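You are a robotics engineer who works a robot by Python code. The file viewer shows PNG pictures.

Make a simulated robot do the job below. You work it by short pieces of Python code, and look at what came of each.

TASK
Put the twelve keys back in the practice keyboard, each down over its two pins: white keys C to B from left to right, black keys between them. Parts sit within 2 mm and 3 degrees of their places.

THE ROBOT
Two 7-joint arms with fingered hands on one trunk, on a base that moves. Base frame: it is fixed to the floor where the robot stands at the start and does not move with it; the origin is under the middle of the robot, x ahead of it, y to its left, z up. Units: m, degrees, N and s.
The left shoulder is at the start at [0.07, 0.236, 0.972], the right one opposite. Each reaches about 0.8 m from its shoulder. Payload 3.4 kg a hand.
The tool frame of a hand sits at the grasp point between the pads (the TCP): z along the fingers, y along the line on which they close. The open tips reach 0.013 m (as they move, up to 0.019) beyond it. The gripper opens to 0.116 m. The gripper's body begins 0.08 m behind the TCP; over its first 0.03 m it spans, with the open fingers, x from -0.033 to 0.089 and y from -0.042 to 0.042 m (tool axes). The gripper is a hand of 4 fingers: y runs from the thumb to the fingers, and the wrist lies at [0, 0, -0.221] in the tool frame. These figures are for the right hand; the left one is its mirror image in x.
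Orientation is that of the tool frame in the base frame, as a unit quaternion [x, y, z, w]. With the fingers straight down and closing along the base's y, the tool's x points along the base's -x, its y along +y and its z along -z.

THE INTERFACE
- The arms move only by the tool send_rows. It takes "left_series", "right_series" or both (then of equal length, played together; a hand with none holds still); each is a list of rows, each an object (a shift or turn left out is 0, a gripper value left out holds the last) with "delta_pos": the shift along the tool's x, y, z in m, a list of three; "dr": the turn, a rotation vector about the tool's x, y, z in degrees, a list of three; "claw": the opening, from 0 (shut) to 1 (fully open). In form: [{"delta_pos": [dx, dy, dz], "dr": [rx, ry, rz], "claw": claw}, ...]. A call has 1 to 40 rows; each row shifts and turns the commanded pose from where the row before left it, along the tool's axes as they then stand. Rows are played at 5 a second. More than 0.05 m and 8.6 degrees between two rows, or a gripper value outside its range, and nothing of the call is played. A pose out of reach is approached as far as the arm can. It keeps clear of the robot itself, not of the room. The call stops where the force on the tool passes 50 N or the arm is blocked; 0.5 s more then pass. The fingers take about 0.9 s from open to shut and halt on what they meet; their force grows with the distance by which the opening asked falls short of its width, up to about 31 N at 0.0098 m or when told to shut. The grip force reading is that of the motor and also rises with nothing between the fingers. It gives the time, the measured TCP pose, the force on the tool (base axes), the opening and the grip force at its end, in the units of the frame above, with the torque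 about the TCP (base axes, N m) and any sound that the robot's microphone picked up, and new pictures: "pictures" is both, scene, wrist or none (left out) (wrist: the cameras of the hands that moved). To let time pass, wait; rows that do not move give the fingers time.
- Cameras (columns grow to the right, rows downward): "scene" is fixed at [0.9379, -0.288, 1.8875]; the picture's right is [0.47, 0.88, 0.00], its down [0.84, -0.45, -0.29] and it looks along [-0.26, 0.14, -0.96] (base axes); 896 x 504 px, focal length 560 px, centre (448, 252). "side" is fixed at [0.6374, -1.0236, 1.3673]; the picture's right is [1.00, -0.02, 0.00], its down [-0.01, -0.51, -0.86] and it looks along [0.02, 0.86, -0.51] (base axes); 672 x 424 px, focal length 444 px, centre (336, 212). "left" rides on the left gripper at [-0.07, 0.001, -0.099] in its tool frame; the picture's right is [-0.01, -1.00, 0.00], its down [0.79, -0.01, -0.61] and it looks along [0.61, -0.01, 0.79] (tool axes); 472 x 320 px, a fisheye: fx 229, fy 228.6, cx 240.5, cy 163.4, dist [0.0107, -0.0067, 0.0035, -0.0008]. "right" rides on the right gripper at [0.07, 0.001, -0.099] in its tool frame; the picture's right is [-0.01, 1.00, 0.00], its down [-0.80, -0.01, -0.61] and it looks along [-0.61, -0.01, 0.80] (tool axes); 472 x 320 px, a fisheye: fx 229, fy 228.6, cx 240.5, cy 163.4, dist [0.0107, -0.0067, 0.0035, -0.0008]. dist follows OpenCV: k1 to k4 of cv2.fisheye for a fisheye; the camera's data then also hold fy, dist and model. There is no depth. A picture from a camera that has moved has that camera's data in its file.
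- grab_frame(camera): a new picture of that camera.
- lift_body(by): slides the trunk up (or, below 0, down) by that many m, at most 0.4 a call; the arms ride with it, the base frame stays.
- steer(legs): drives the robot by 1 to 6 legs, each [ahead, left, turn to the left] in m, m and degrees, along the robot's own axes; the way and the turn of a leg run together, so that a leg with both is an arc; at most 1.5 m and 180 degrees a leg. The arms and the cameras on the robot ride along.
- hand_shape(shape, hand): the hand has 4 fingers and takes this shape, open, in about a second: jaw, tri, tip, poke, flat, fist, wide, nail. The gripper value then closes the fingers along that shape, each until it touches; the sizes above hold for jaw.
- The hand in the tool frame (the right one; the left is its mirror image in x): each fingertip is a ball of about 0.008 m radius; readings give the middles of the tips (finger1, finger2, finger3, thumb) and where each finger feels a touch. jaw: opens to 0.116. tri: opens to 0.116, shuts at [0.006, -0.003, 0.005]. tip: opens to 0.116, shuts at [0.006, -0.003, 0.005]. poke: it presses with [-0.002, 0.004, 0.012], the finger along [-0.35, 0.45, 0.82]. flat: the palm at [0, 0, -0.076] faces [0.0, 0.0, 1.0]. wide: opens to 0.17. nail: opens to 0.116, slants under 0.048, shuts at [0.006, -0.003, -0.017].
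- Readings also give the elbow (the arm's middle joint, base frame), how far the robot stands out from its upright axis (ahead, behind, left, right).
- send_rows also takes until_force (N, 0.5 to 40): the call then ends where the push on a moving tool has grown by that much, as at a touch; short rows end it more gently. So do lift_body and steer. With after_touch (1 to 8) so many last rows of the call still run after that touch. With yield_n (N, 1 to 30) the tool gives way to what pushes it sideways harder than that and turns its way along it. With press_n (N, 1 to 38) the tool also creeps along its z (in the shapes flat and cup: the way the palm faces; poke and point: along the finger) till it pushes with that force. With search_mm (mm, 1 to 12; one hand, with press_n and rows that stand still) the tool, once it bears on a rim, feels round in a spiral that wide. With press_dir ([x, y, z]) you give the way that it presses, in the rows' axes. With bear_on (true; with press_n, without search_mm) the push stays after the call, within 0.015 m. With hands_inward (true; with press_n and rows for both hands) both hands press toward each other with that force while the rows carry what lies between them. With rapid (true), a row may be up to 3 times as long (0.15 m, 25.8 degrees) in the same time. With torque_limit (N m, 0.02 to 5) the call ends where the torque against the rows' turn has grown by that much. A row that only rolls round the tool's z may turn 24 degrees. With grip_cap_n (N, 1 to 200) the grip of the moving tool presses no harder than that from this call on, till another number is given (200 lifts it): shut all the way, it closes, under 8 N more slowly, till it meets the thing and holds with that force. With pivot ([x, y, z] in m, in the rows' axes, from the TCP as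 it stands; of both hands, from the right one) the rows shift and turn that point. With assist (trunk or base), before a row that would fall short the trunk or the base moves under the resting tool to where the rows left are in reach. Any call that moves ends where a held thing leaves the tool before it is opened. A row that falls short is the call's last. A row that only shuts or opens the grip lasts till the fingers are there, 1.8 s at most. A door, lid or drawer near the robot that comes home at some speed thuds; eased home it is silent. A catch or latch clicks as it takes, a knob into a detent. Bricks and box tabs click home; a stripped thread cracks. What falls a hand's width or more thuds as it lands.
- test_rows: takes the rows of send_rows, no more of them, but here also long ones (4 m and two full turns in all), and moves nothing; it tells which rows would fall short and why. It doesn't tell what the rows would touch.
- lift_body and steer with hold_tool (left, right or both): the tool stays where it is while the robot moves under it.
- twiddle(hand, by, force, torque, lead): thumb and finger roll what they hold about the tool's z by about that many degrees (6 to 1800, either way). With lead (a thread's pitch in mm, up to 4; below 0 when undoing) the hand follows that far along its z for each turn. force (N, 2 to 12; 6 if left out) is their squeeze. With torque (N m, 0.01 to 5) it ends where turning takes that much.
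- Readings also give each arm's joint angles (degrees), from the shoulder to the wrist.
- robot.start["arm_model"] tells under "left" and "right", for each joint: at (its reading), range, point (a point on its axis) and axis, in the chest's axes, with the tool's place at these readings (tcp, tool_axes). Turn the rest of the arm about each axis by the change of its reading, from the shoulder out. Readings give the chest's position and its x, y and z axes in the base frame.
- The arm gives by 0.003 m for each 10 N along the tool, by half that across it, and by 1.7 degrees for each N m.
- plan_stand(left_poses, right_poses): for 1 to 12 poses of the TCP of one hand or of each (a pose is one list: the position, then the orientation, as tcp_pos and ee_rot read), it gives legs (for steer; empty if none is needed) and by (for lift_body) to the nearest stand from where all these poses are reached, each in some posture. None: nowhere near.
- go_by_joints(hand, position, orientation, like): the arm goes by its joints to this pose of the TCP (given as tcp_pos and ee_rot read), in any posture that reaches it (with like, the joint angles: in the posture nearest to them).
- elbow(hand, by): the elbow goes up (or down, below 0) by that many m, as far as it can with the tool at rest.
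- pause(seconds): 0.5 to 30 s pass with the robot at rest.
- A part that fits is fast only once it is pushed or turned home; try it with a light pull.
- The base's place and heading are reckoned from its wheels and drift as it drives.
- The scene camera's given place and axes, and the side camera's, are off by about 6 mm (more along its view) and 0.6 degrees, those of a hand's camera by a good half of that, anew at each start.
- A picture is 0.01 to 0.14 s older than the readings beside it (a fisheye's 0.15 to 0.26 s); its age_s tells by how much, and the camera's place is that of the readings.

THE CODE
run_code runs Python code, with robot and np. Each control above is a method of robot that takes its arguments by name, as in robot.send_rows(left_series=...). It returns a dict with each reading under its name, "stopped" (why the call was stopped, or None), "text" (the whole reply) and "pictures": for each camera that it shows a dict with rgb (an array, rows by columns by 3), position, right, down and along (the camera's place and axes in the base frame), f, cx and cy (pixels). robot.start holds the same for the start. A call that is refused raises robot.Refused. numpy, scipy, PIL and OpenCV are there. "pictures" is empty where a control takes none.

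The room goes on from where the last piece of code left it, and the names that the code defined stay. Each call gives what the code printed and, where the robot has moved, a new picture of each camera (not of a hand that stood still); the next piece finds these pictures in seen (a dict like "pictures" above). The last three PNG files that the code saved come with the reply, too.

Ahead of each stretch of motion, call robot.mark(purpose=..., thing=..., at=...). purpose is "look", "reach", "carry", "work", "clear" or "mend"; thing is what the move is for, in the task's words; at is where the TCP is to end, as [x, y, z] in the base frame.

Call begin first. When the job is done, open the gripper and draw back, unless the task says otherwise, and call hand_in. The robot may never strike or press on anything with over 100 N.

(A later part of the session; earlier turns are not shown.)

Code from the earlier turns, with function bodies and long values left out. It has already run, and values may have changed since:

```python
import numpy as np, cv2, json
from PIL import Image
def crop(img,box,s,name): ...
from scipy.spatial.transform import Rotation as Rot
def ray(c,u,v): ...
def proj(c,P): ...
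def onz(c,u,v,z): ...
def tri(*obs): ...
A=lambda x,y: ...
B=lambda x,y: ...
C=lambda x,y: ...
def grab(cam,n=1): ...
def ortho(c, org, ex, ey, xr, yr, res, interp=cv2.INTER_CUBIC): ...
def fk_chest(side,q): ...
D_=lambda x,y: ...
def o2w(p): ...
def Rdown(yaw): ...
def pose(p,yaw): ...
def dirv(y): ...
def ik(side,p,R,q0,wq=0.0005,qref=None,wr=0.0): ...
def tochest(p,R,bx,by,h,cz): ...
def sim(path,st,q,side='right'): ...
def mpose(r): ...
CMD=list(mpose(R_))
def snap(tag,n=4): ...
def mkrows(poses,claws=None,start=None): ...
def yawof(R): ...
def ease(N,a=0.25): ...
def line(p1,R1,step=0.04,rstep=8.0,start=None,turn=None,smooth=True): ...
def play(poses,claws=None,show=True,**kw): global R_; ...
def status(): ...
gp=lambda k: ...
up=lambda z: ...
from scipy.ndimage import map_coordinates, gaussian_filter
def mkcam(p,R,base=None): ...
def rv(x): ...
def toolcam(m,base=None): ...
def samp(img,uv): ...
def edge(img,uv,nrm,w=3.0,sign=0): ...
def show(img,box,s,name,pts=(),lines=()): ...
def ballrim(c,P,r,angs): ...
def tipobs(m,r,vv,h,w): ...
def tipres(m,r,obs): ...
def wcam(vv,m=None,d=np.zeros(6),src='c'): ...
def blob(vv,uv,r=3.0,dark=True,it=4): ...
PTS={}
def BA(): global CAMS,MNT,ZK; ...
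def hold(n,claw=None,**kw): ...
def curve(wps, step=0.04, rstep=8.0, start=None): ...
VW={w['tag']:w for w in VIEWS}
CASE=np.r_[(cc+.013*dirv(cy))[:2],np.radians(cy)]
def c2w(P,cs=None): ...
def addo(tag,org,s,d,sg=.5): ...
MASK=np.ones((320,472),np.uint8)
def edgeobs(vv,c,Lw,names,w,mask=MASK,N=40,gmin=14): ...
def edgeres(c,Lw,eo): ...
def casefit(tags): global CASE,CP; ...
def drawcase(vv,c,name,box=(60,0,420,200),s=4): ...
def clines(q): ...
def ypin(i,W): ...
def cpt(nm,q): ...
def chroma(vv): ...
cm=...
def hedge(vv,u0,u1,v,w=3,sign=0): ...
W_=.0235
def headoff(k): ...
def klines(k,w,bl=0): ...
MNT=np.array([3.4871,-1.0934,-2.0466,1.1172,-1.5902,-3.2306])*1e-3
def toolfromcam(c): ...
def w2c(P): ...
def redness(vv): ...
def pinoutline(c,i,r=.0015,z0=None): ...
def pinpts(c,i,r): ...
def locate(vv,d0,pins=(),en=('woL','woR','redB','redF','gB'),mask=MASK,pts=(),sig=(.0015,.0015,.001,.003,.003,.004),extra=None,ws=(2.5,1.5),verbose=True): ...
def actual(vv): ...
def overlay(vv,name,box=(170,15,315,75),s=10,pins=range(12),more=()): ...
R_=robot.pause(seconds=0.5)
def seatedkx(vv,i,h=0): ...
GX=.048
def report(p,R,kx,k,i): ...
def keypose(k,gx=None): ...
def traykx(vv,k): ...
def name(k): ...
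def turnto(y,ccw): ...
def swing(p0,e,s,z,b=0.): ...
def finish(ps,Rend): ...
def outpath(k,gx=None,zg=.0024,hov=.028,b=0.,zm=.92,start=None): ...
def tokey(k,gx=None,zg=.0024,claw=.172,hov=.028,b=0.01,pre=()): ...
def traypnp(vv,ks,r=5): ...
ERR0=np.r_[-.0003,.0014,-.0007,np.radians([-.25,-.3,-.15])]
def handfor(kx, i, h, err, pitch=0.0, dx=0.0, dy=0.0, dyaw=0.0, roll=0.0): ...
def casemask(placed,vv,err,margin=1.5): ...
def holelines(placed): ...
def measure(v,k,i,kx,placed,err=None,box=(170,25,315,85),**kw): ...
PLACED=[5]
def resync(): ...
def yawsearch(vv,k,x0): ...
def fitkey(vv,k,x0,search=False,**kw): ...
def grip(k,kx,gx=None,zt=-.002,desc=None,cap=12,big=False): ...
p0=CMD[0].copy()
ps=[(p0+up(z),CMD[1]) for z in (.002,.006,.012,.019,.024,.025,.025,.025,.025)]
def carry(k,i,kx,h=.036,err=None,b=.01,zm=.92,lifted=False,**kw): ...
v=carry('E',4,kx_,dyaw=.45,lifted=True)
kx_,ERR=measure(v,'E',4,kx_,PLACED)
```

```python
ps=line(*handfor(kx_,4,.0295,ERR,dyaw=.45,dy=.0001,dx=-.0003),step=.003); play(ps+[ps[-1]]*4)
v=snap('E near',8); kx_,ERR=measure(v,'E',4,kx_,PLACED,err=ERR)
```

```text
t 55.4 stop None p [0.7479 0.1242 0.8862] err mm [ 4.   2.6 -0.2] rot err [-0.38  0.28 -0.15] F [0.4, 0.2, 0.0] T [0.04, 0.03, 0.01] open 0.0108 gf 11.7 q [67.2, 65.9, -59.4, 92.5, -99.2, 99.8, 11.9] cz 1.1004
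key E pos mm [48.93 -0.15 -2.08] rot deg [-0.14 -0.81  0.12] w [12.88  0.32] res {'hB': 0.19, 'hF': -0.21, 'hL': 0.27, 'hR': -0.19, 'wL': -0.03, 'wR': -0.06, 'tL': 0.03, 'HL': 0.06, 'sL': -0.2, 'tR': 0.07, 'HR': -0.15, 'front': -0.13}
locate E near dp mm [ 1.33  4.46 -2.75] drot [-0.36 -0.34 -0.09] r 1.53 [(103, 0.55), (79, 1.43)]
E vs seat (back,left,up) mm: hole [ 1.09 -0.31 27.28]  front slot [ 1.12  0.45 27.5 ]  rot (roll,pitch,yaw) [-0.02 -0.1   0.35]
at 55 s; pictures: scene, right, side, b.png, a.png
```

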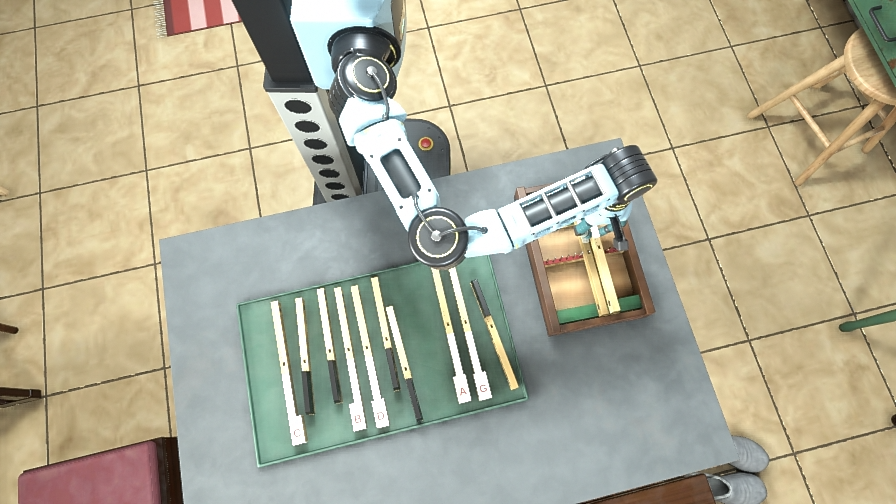

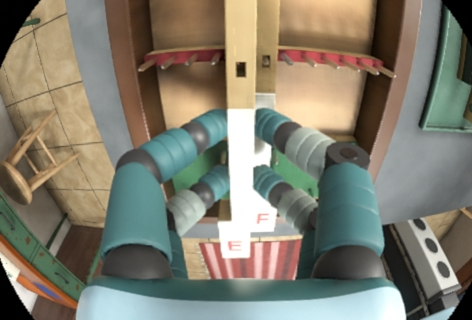

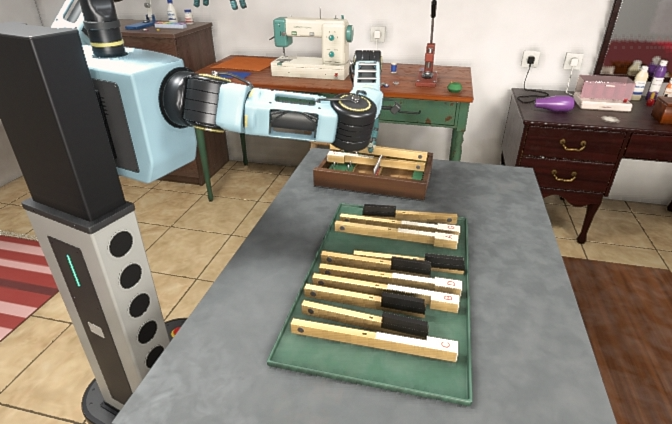

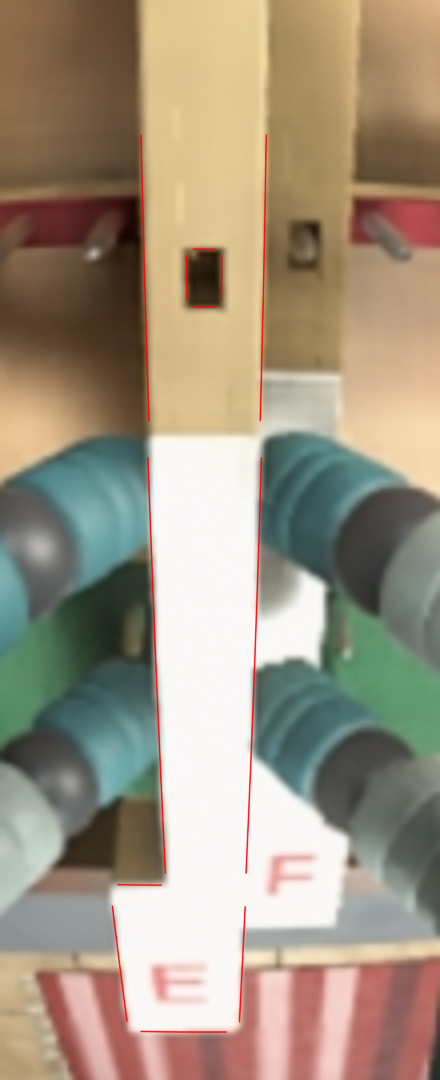

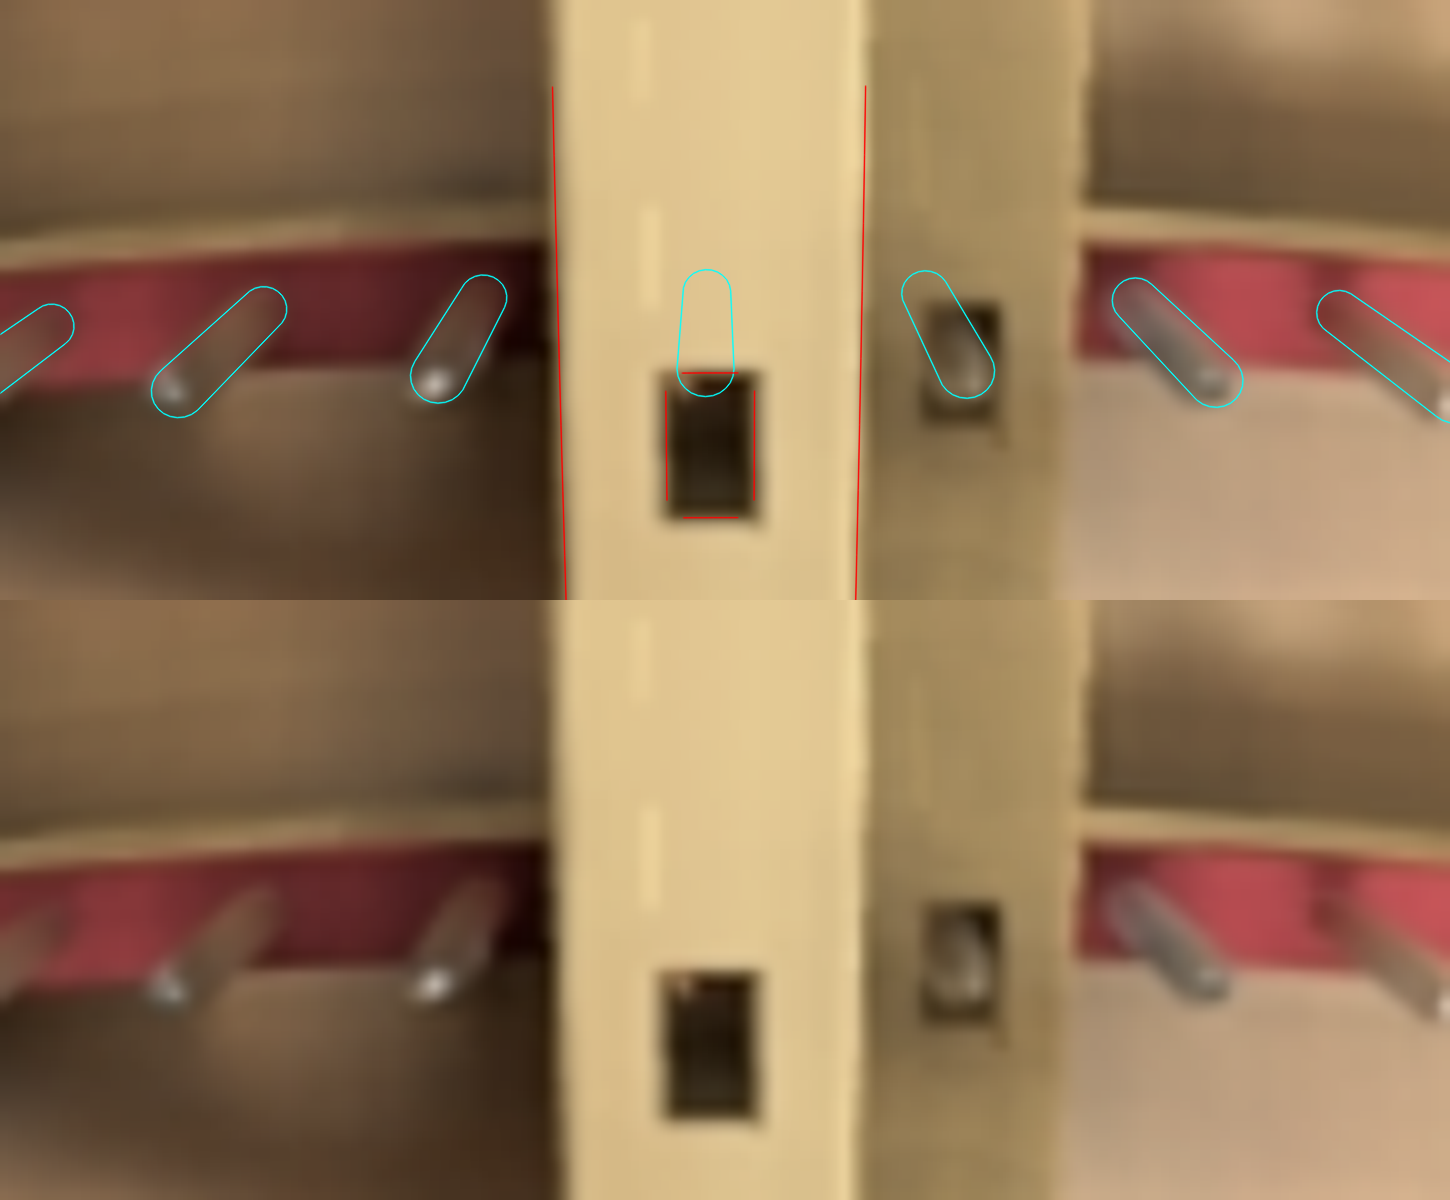

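```python
def insert(i,kx,err,prof,uf=5,**kw):
    ps=[handfor(kx,i,h,err,pitch=pt,**kw) for h,pt in prof]
    play(ps+[ps[-1]]*4,until_force=uf); print('mean F',R_.get('right_mean force'),'touch',R_.get('right_touch'))
insert(4,kx_,ERR,[(.026,0),(.0245,0),(.023,.3),(.0215,.8),(.020,1.4),(.0185,1.8),(.017,2)],dx=.0004,dy=.0,dyaw=.45)
v=snap('E in',8); kx2,E2=measure(v,'E',4,kx_,PLACED,err=ERR,box=(170,35,315,95))
```

```text
t 57.8 stop None p [0.7473 0.1248 0.873 ] err mm [ 4.2  2.5 -1.3] rot err [-0.32  0.17  0.05] F [-0.2, 1.3, 1.2] T [-0.06, 0.03, -0.01] open 0.0108 gf 12.2 q [66.1, 65.7, -60.5, 93.7, -101.5, 98.4, 13.1] cz 1.1004
mean F [-0.42, 0.15, 1.22] touch [[0.0186, 0.0069, 0.006], [-0.0191, 0.0063, 0.0038], [-0.0185, -0.0072, 0.0038], [0.0196, -0.0063, 0.004]]
key E pos mm [48.94 -0.19 -2.11] rot deg [-0.19 -0.85  0.1 ] w [12.84  0.34] res {'hB': 0.23, 'hF': -0.27, 'hL': 0.41, 'hR': -0.24, 'wL': -0.03, 'wR': 0.05, 'tL': 0.04, 'HL': 0.02, 'sL': -0.19, 'tR': -0.05, 'HR': -0.04, 'front': -0.1}
locate E in dp mm [ 1.51  3.9  -3.28] drot [-0.35 -0.32  0.01] r 1.79 [(104, 0.46), (74, 1.47)]
E vs seat (back,left,up) mm: hole [ 1.13 -0.38 16.48]  front slot [ 1.23  0.33 12.32]  rot (roll,pitch,yaw) [-0.05  1.94  0.33]
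at 58 s; pictures: scene, right, side, b.png, a.png
```

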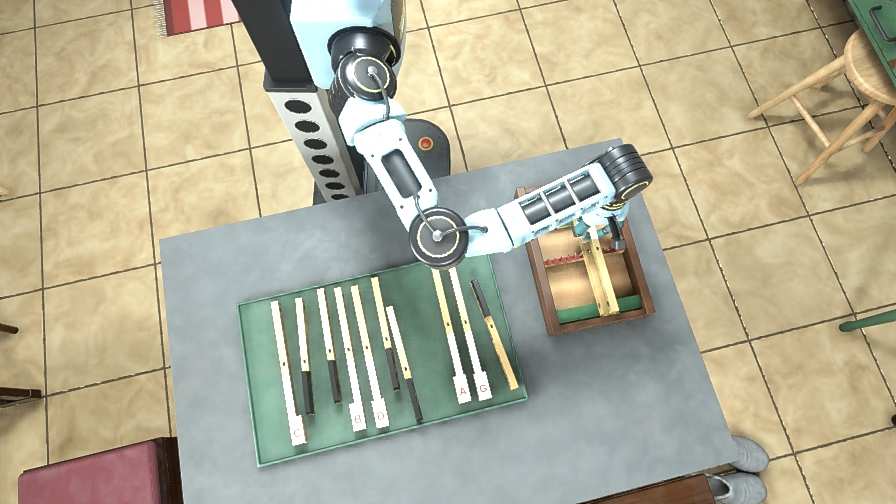

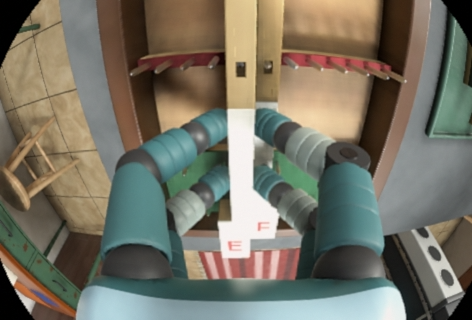

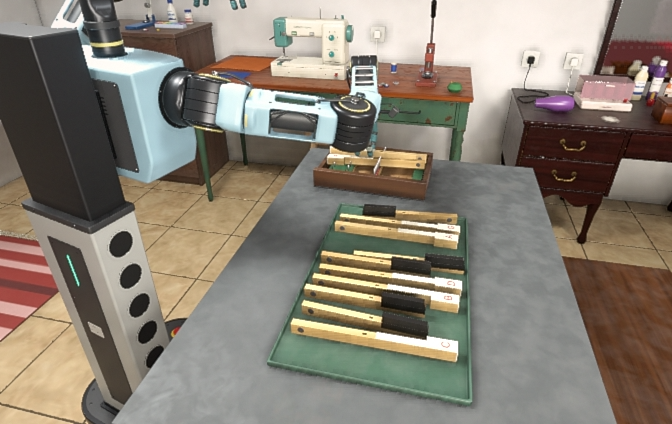

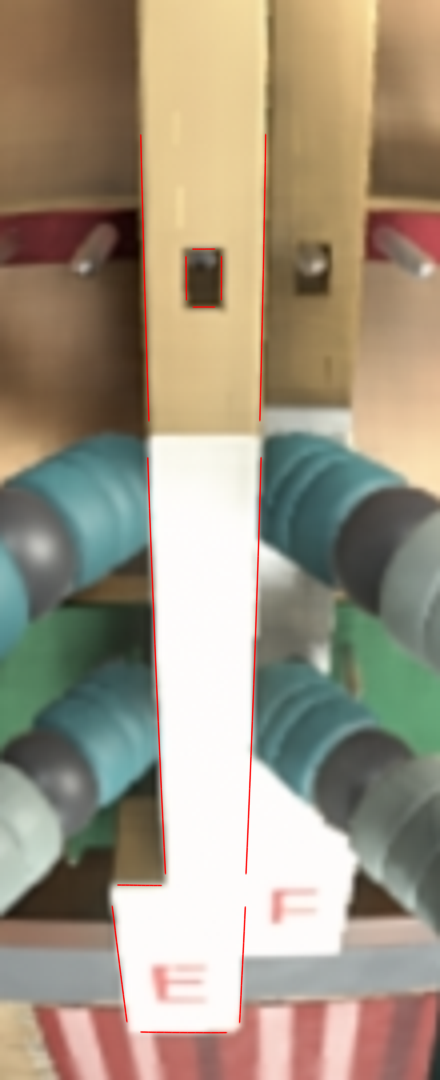

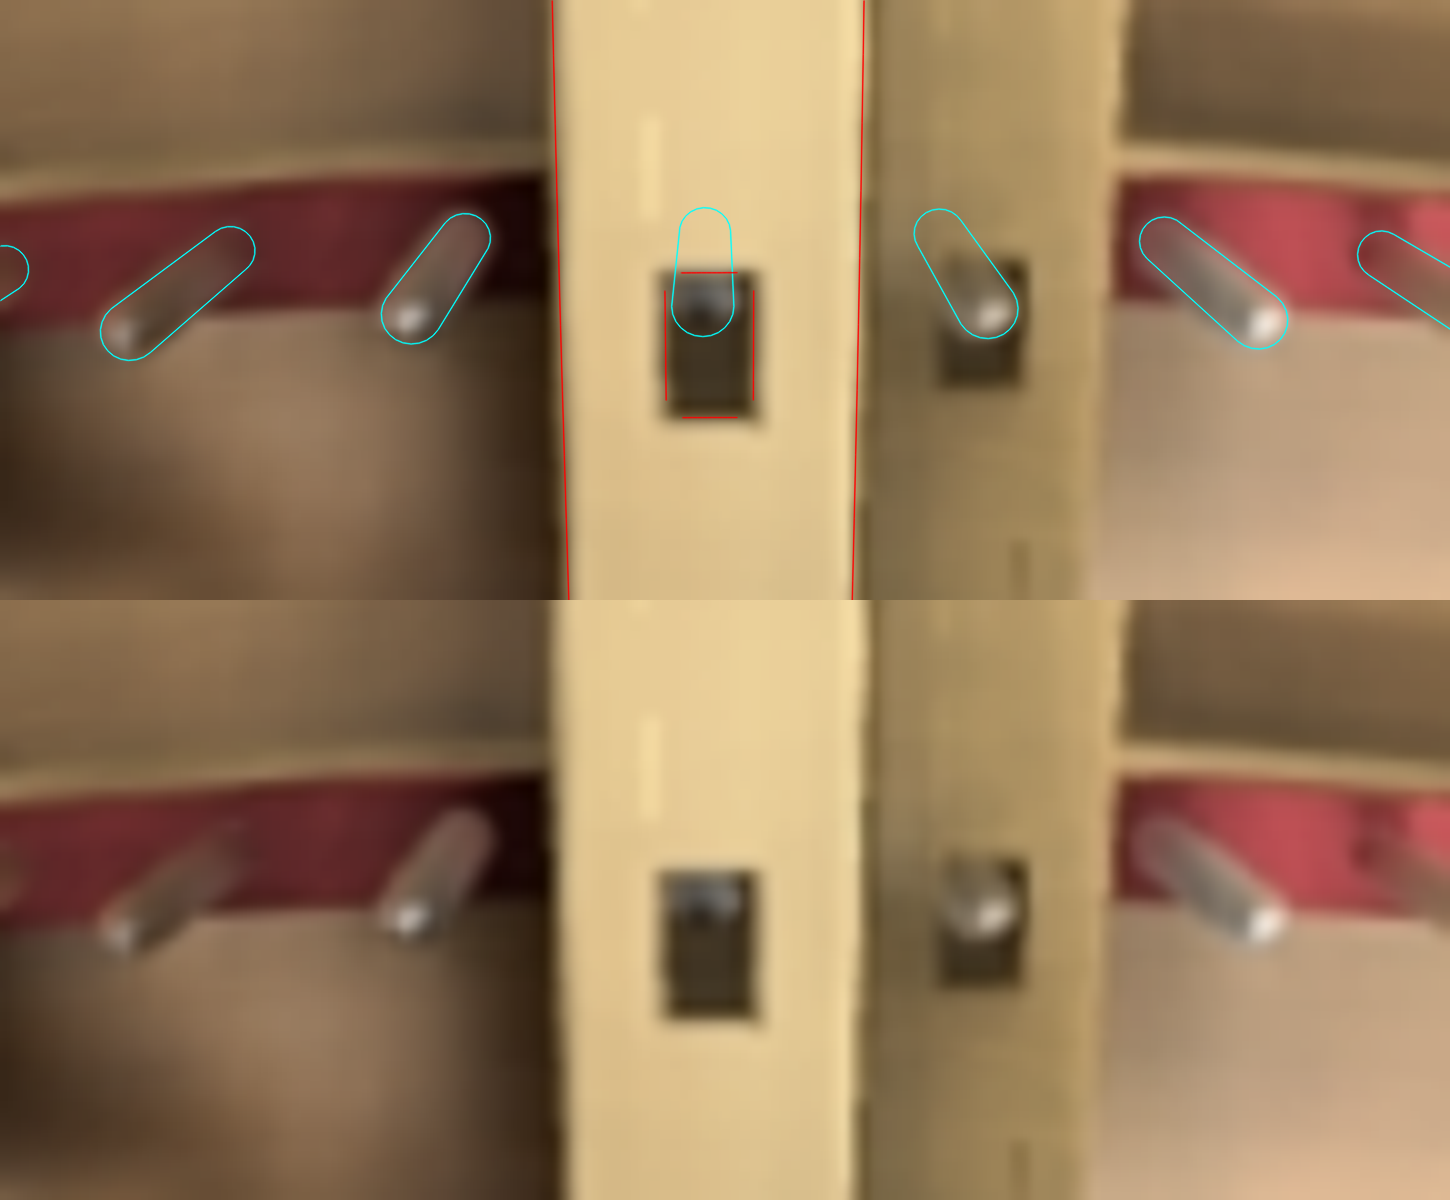

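```python
def release(k,i,err,claw=.2,rise=.022,box=(170,25,315,85)):
    p0=CMD[0].copy(); R0=CMD[1].copy(); robot.mark(purpose='clear',thing=name(k),at=[float(x) for x in p0+up(rise)])
    R1=Rdown(yawof(R0)); d=Rot.from_matrix(R0.T@R1).as_rotvec()
    ps=[(p0,R0)]+[(p0+up(rise*s),R0@rv(d*s)) for s in (.03,.2,.55,.88,1,1,1,1,1)]
    play(ps,[claw]*len(ps)); print([l for l in R_['text'].split('\n') if 'sound' in l or 'hear' in l or 'thud' in l],R_.get('right_touch'))
    if i not in PLACED: PLACED.append(i)
    v=snap(k+' rel',6); VW[v['tag']]=v
    err=locate(v,err,pins=[j for j in range(12) if j not in PLACED],mask=casemask(PLACED,v,err),ws=(3,2,1.5))
    return v,err
def checkseat(v,k,i,name='b.png',**kw):
    kx=fitkey(v,k,seatedkx(v,i),sig=(.003,.002,.004,.01,.03,.02),name=name,pre=False,**kw); report(*actual(v),kx,k,i)
def sideview(name='c.png'):
    a=show(grab('side',4)['rgb'],(305,135,440,200),7,None); b=ortho(dict(cm['sc'],rgb=grab('scene',4)['rgb']),c2w([0,0,.859]),-dirv(np.degrees(CASE[2])+90),dirv(np.degrees(CASE[2])+180),(-.105,.105),(-.145,.17),.315/945)
    w=min(a.shape[1],b.shape[1]); Image.fromarray(np.vstack([a[:,:w],b[:,:w]])).save(name)
v,ERR=release('E',4,E2); checkseat(v,'E',4,skip=('tR','HR','wR')); show(v['rgb'],(150,0,340,240),4,'a.png'); sideview()
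```

```text
t 60.6 stop None p [0.7458 0.1232 0.8947] err mm [ 2.7  0.9 -1.6] rot err [-0.24 -0.08  0.09] F [0.2, 0.2, 1.1] T [0.03, 0.02, -0.04] open 0.0245 gf 0.1 q [68.1, 65.4, -58.9, 92.1, -98.9, 101.3, 11.9] cz 1.1004
[] None
locate E rel dp mm [ 2.    4.44 -3.65] drot [-0.28 -0.45 -0.  ] r 1.46 [(101, 0.55), (77, 1.55)]
key E pos mm [47.4   0.02 32.33] rot deg [0.09 0.7  0.16] w [13.01  0.47] res {'hB': 0.08, 'hF': -0.09, 'hL': 0.62, 'hR': -0.45, 'wL': 0.05, 'tL': -0.03, 'HL': 0.01, 'sL': -0.04, 'front': -0.01}
E vs seat (back,left,up) mm: hole [0.06 0.01 1.71]  front slot [ 0.12  0.88 -0.9 ]  rot (roll,pitch,yaw) [-0.04  1.21  0.41]
at 61 s; pictures: scene, right, side, b.png, a.png, c.png
```

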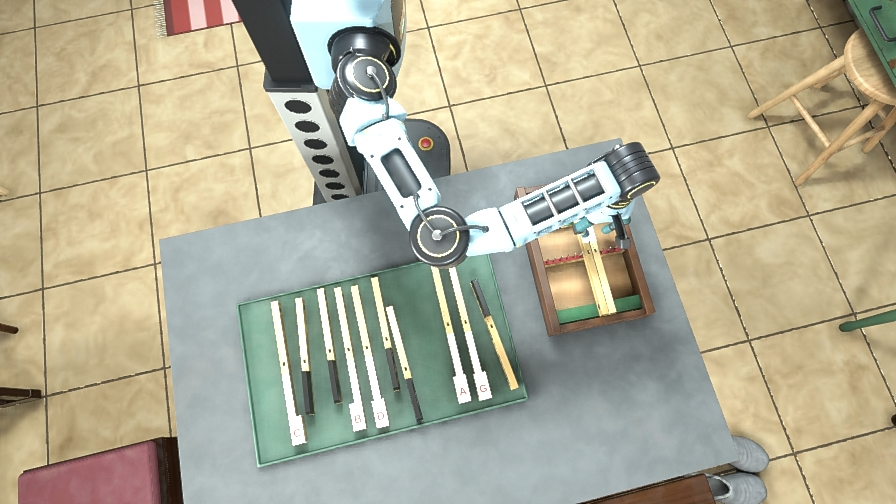

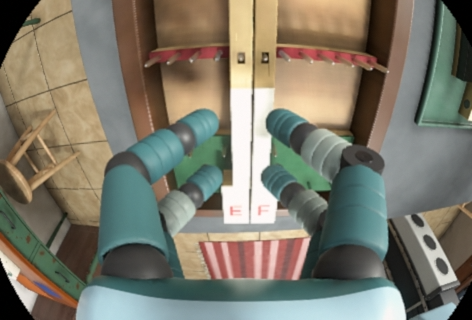

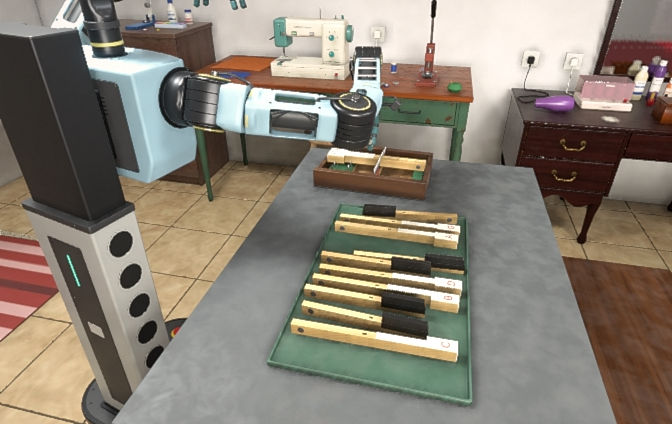

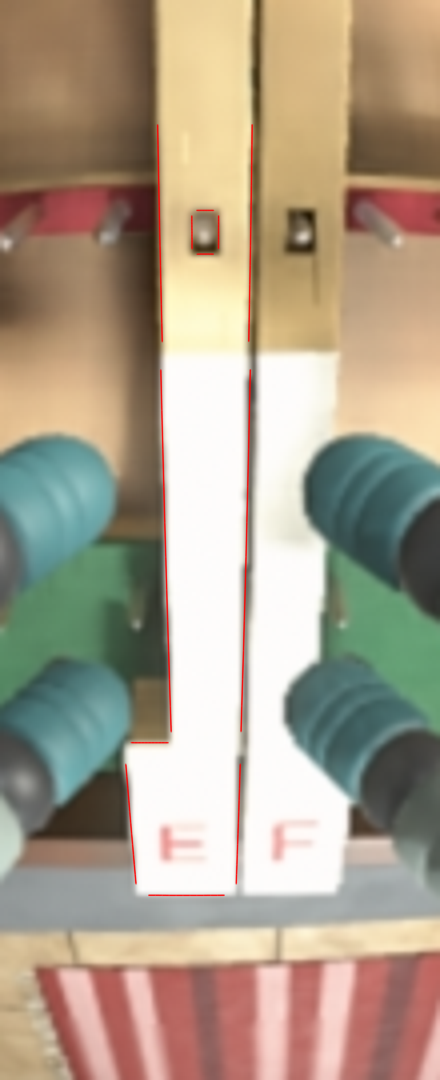

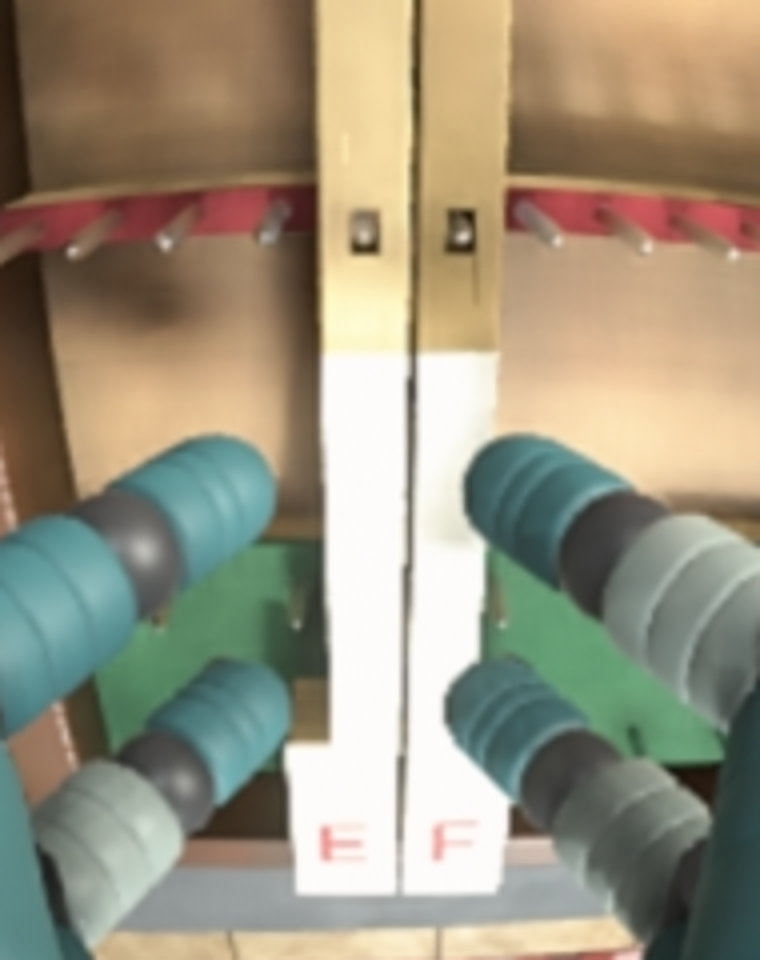

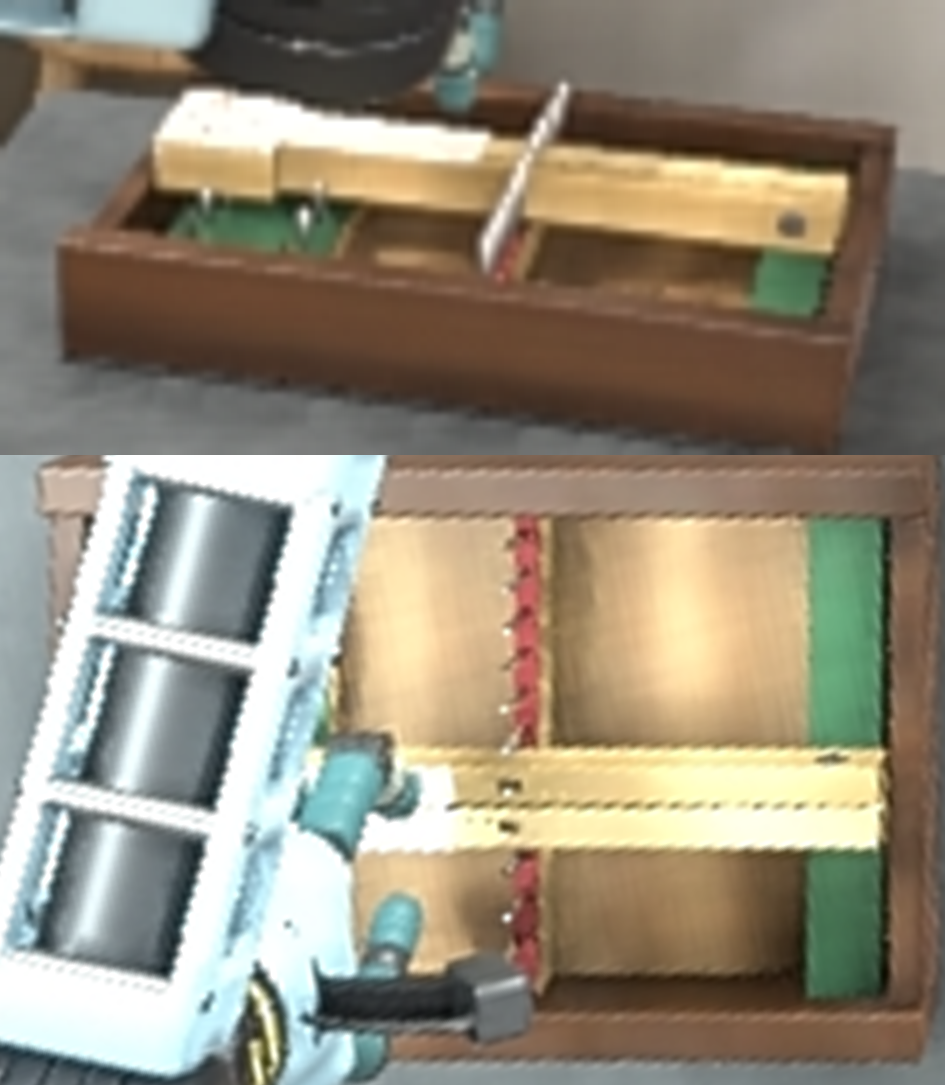

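```python
ERR0=np.r_[.0003,.0052,-.001,np.radians([-.33,-.3,-.12])]
TOFF=np.array([.002,.002,0])
def keypose(k,gx=None):
    gx=GX if gx is None else gx
    d=PTS['e'+k]-PTS['h'+k]; y=np.degrees(np.arctan2(d[1],d[0])); return PTS['h'+k]-gx*dirv(y)-TOFF,y
def traykx(vv,k):
    g,y=keypose(k); p,R=vv['cp'],vv['cR']; return np.r_[R.T@(PTS['h'+k]-TOFF-p),Rot.from_matrix(R.T@Rdown(y)).as_rotvec()]
def traylook(v,k,ks,**kw):
    kx=fitkey(v,k,traykx(v,k),name='a.png',search=True,**kw)
    v['shift']=proj(toolcam(MNT),kx[:3])-proj(wcam(v),PTS['h'+k]); d=traypnp(v,ks); print('wood top in tool z by pnp',round((v['cp'][2]+d[2]-ZK)*1e3,2),'by cmd',round((v['cp'][2]-ZK)*1e3,2)); return kx
v=tokey('D',zg=-.001,hov=.028); kx_=traylook(v,'D',['D','B','b2','b1','C','b3','b4','A'])
```

```text
t 66.7 stop None p [ 0.7819 -0.3714  0.8525] err mm [0.8 2.3 1.2] rot err [-0.23  0.03  0.15] F [0.1, 0.1, 0.7] T [0.02, 0.0, 0.01] open 0.0191 gf 0.0 q [64.8, 139.7, -93.8, 98.1, -73.0, 67.8, 119.3] cz 1.1013
key D pos mm [46.81 -2.54 24.87] rot deg [0.07 0.26 0.5 ] w [13.15  0.27] res {'hB': -0.05, 'hF': 0.12, 'hL': -0.09, 'hR': -0.13, 'wL': 0.02, 'wR': -0.06, 'tL': -0.05, 'HL': -0.05, 'sL': 0.28, 'tR': 0.02, 'HR': 0.05, 'sR': -0.11, 'front': 0.22}
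tray pnp ['D', 'B', 'b2', 'b1', 'C', 'b3', 'A'] [1.58 4.73 1.59] [ 0.61 -0.05  0.17] [-0.3 -0.1  0.6 -0.1  0.5 -0.   0.2  0.2 -0.3  0.4 -2.3 -0.7 13.7  0.7]
wood top in tool z by pnp 28.6 by cmd 27.01
at 67 s; pictures: scene, right, side, a.png
```

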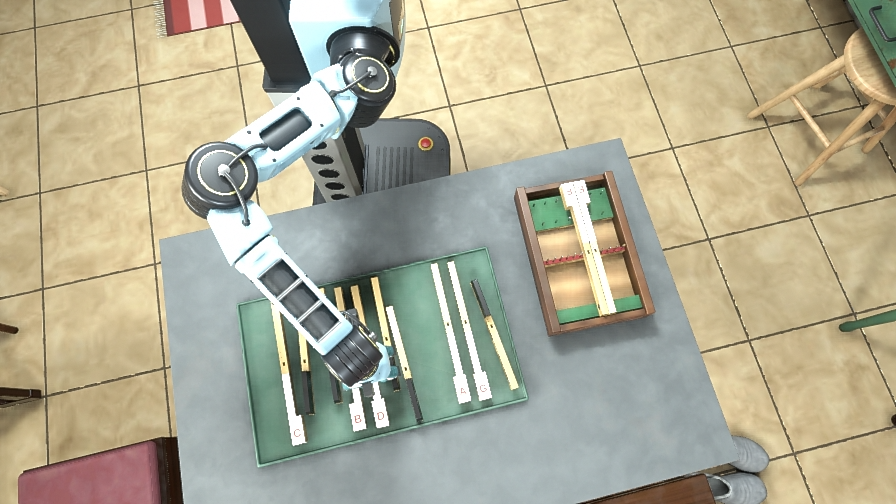

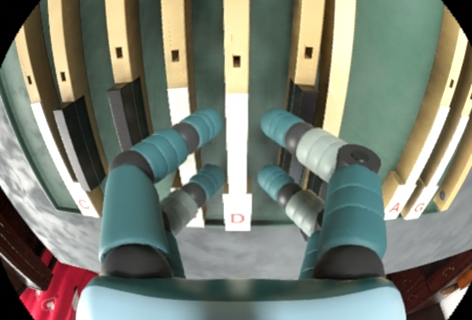

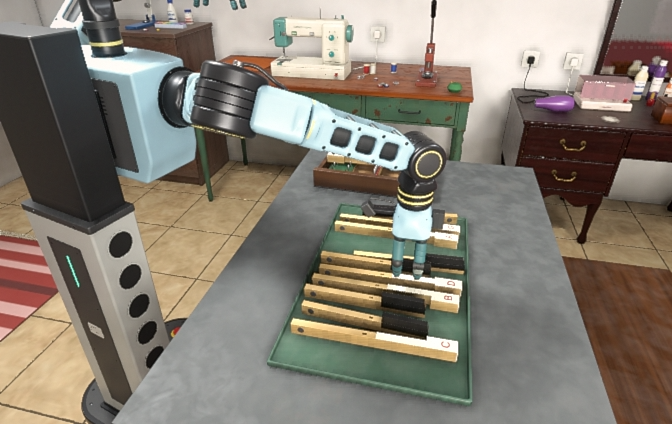

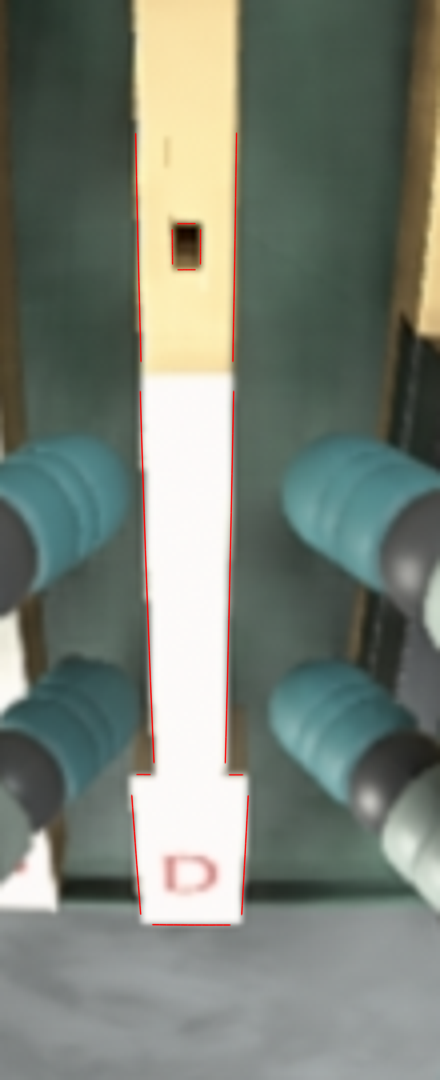

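```python
def pickcarry(k,i,kx,extra=.0019,gx=None,zr=(-.0052,-.0019),**kw):
    kx=grip(k,kx,gx=gx,desc=kx[2]+extra)
    assert zr[0]<kx[2]<zr[1] and abs(kx[5])<.03 and all(t is not None for t in R_['right_touch']),'check the grip'
    k2=kx.copy(); k2[2]+=.0005; k2[4]-=np.radians(.5)
    v=carry(k,i,k2,**kw); return v,k2
v,kx_=pickcarry('D',2,kx_,dyaw=.6,h=.035); kx_,ERR=measure(v,'D',2,kx_,PLACED)
```

```text
t 69.3 stop None p [ 0.7828 -0.3746  0.8262] err mm [1.3 2.6 1.6] rot err [-0.2   0.26  0.2 ] F [0.2, -0.3, -0.1] T [0.0, 0.01, 0.02] open 0.0083 gf 11.4 q [67.1, 137.7, -98.4, 96.5, -74.7, 65.0, 119.4] cz 1.1028
[[0.019, 0.0141, 0.004], [-0.0184, 0.0127, 0.0034], [-0.0191, -0.0106, 0.0045], [0.0188, -0.0091, 0.0036]] [[0.0192, 0.0079, 0.0034], [-0.0194, 0.0075, 0.0039], [-0.0194, -0.005, 0.0036], [0.0184, -0.0054, 0.0042]]
key D pos mm [49.24  1.57 -1.99] rot deg [-0.03  0.39  0.3 ] w [12.88  0.21] res {'hB': 0.1, 'hF': -0.1, 'hL': 0.13, 'hR': -0.46, 'wL': -0.04, 'wR': -0.02, 'tL': -0.02, 'HL': 0.08, 'sL': 0.04, 'tR': -0.03, 'HR': -0.0, 'sR': -0.03, 'front': 0.06}
t 76.2 stop None p [0.7557 0.154  0.8936] err mm [2.9 3.8 0.2] rot err [-0.14  0.25 -0.22] F [0.6, 0.0, 0.3] T [0.02, 0.03, 0.0] open 0.01 gf 12.1 q [66.7, 57.9, -54.9, 83.8, -103.7, 103.1, 9.2] cz 1.1033
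key D pos mm [49.08  0.55 -0.88] rot deg [ 0.07 -0.43 -0.32] w [13.    0.31] res {'hB': 0.18, 'hF': -0.24, 'hL': 0.13, 'hR': -0.52, 'wL': -0.15, 'wR': 0.03, 'tL': 0.14, 'HL': -0.29, 'sL': -0.11, 'tR': -0.09, 'HR': -0.14, 'sR': 0.24, 'front': -0.21}
locate D hover dp mm [ 0.85  5.95 -3.  ] drot [-0.51 -0.04 -0.14] r 1.42 [(96, 0.37), (55, 1.44)]
D vs seat (back,left,up) mm: hole [-0.05  1.83 32.21]  front slot [-0.04  1.85 33.32]  rot (roll,pitch,yaw) [-0.15 -0.51  0.  ]
at 76 s; pictures: scene, right, side, b.png, a.png
```

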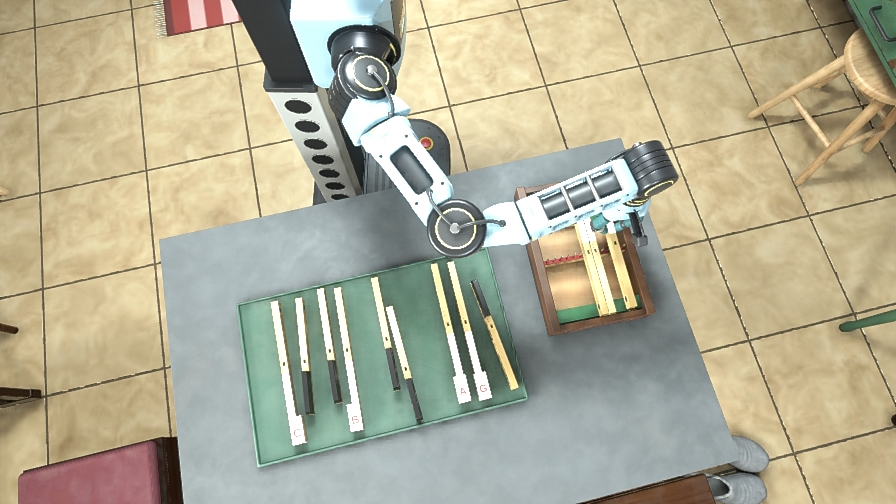

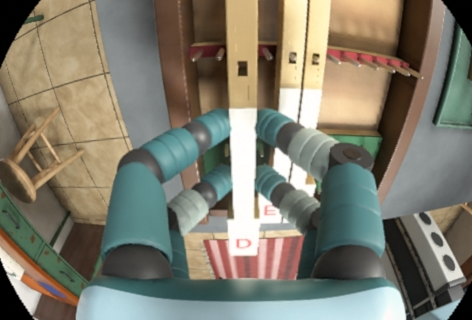

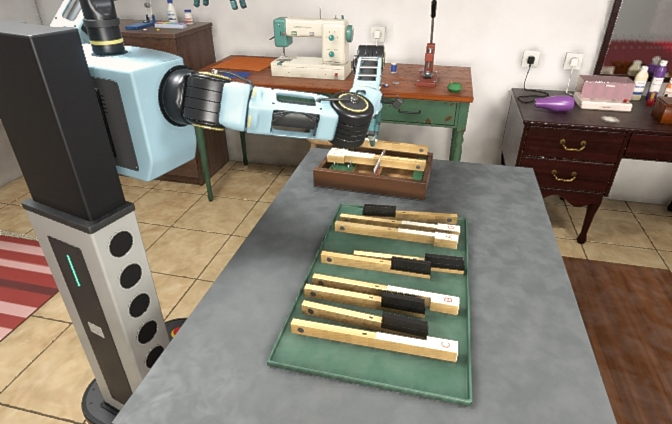

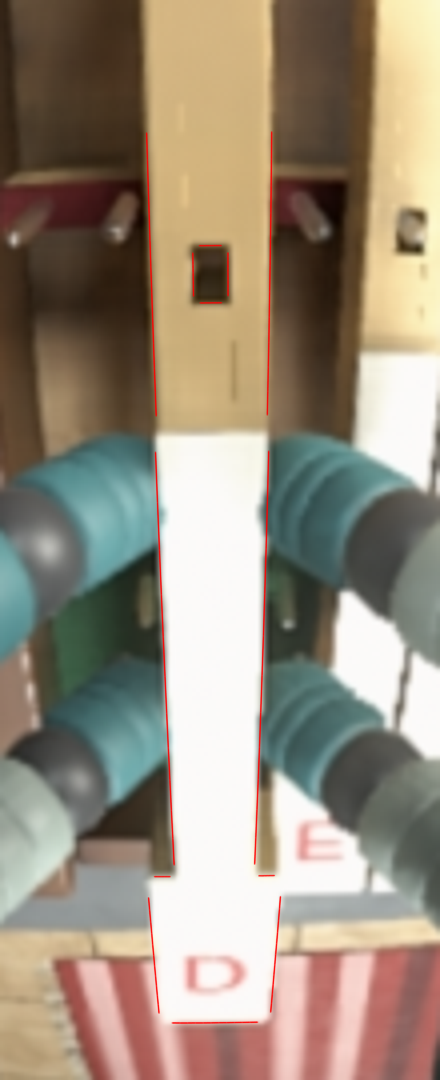

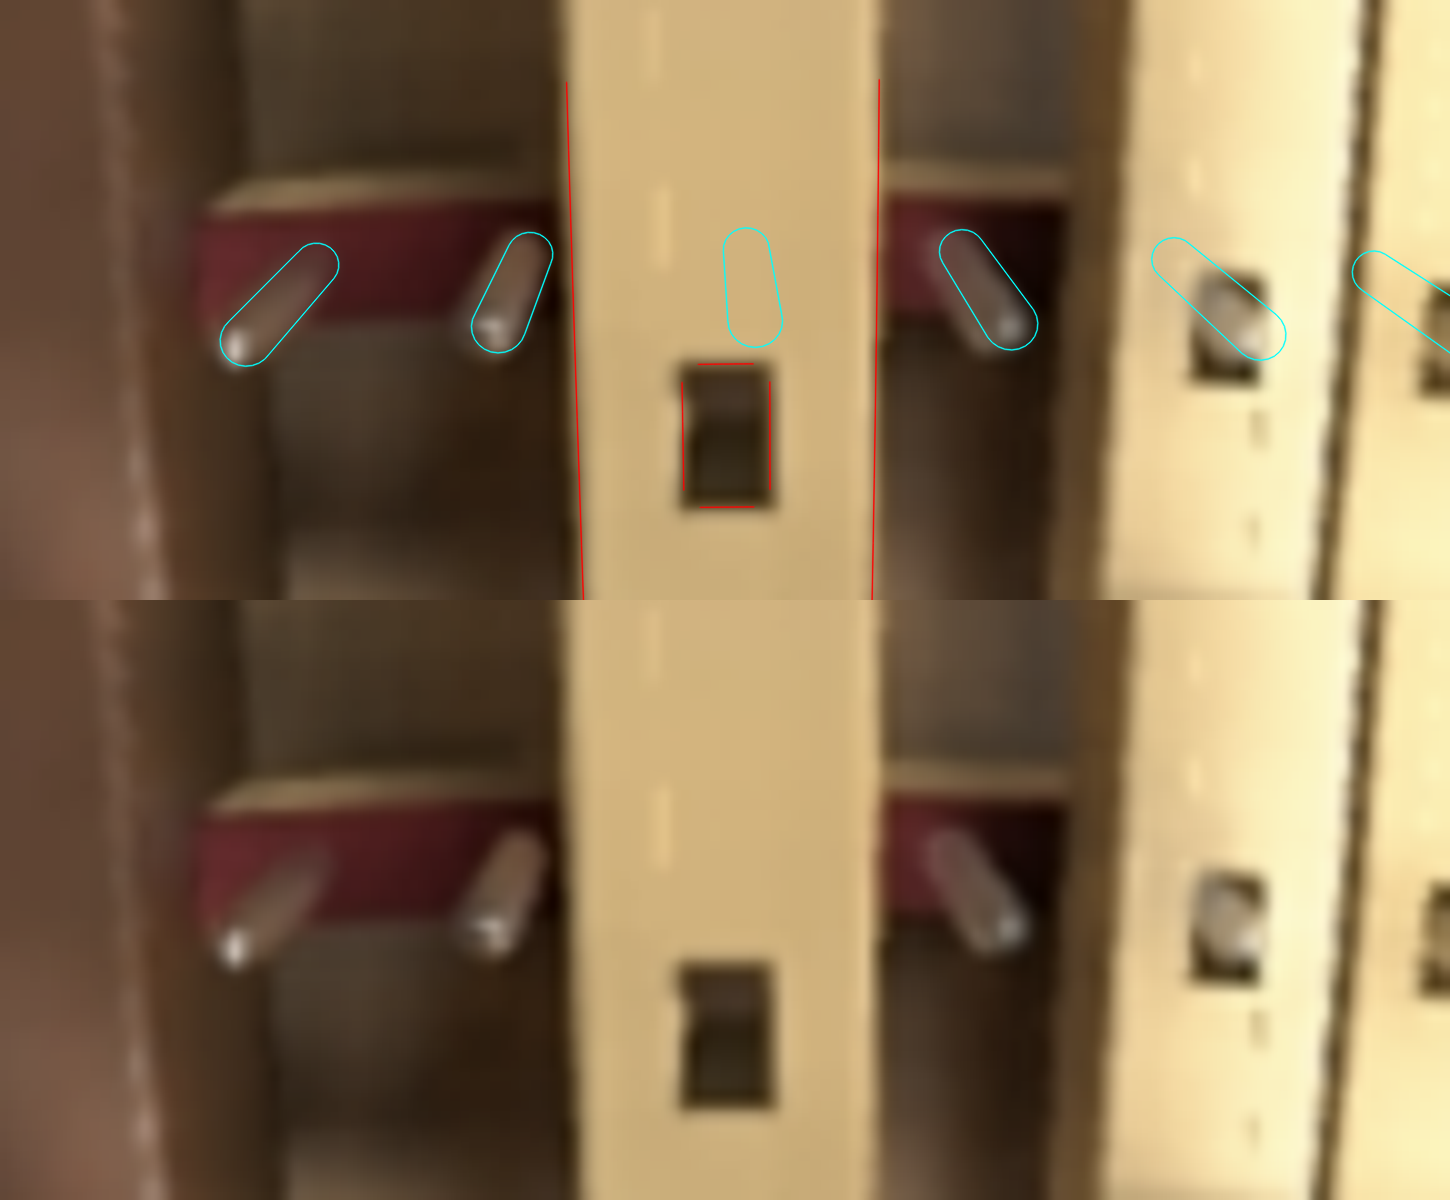

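```python
PR=.00175
def localfix(vv,pins,verbose=True):
    c=wcam(vv,None,vv['err']); img=np.log(vv['f32']+25); out=[]
    sh=np.arange(-2,2.01,.1)
    for i in pins:
        o=pinoutline(c,i,PR); o=np.r_[o,o[:1]]; s=np.r_[0,np.cumsum(np.linalg.norm(np.diff(o,axis=0),axis=1))]; ss=np.linspace(0,s[-1],60,endpoint=False)
        P=np.c_[np.interp(ss,s,o[:,0]),np.interp(ss,s,o[:,1])]; T=np.roll(P,-1,0)-np.roll(P,1,0); N=np.c_[T[:,1],-T[:,0]]; N/=np.linalg.norm(N,axis=1)[:,None]
        ok=np.array([MASK[int(q[1]),int(q[0])]>0 or not(225<q[0]<259) and q[1]<104 for q in P]); P=P[ok]; N=N[ok]
        if len(P)<25: continue
        from scipy.ndimage import spline_filter
        co=[spline_filter(img[...,j]) for j in range(3)]
        def S_(Q): return np.stack([map_coordinates(k,[Q[...,1]-.5,Q[...,0]-.5],order=3,prefilter=False) for k in co],-1)
        D=np.stack(np.meshgrid(sh,sh[10:-10]),-1); Q=P+D[...,None,:]
        d=S_(Q+.7*N)-S_(Q-.7*N); dc=d-d.mean(-1,keepdims=True)*.6
        sc_=np.sqrt(np.linalg.norm(dc,axis=-1)).mean(-1); j=np.unravel_index(sc_.argmax(),sc_.shape); out.append((i,D[j],sc_.max()-sc_.mean()))
    if verbose: print('pin shifts px',[(i,d.round(1).tolist(),round(float(s),3)) for i,d,s in out])
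    return out
for tg,pins in (('D hover',[0,1,3]),('E rel',[1,2,3,6,7]),('F rel2',[2,3,4,6,7,8])):
    localfix(VW[tg],pins)
def shifterr(vv,du,dv,i):
    # move the hand estimate so that the pins' tops shift by (du,dv) px
    c=wcam(vv,None,vv['err']); P=c2w([0,ypin(i,W_),.852]); q=proj(c,P)+[du,dv]; d=onz(c,*q,.852)-P
    vv['err']=vv['err'].copy(); vv['err'][:3]-=d; return vv['err']
```

```text
pin shifts px [(0, [-0.5, 0.0], 0.073), (1, [-0.8, 0.0], 0.115), (3, [-1.2, 0.2], 0.152)]
pin shifts px [(1, [0.5, -0.1], 0.055), (2, [-0.1, -0.2], 0.059), (3, [0.2, -0.1], 0.069), (6, [-1.1, -0.1], 0.09), (7, [-0.7, -0.2], 0.045)]
pin shifts px [(2, [0.7, -0.3], 0.071), (3, [0.5, -0.5], 0.057), (4, [0.2, -0.7], 0.055), (6, [-0.8, -0.2], 0.111), (7, [-1.0, -0.3], 0.045), (8, [-0.6, -0.1], 0.042)]
at 76 s; pictures: none, as the robot has not moved
```

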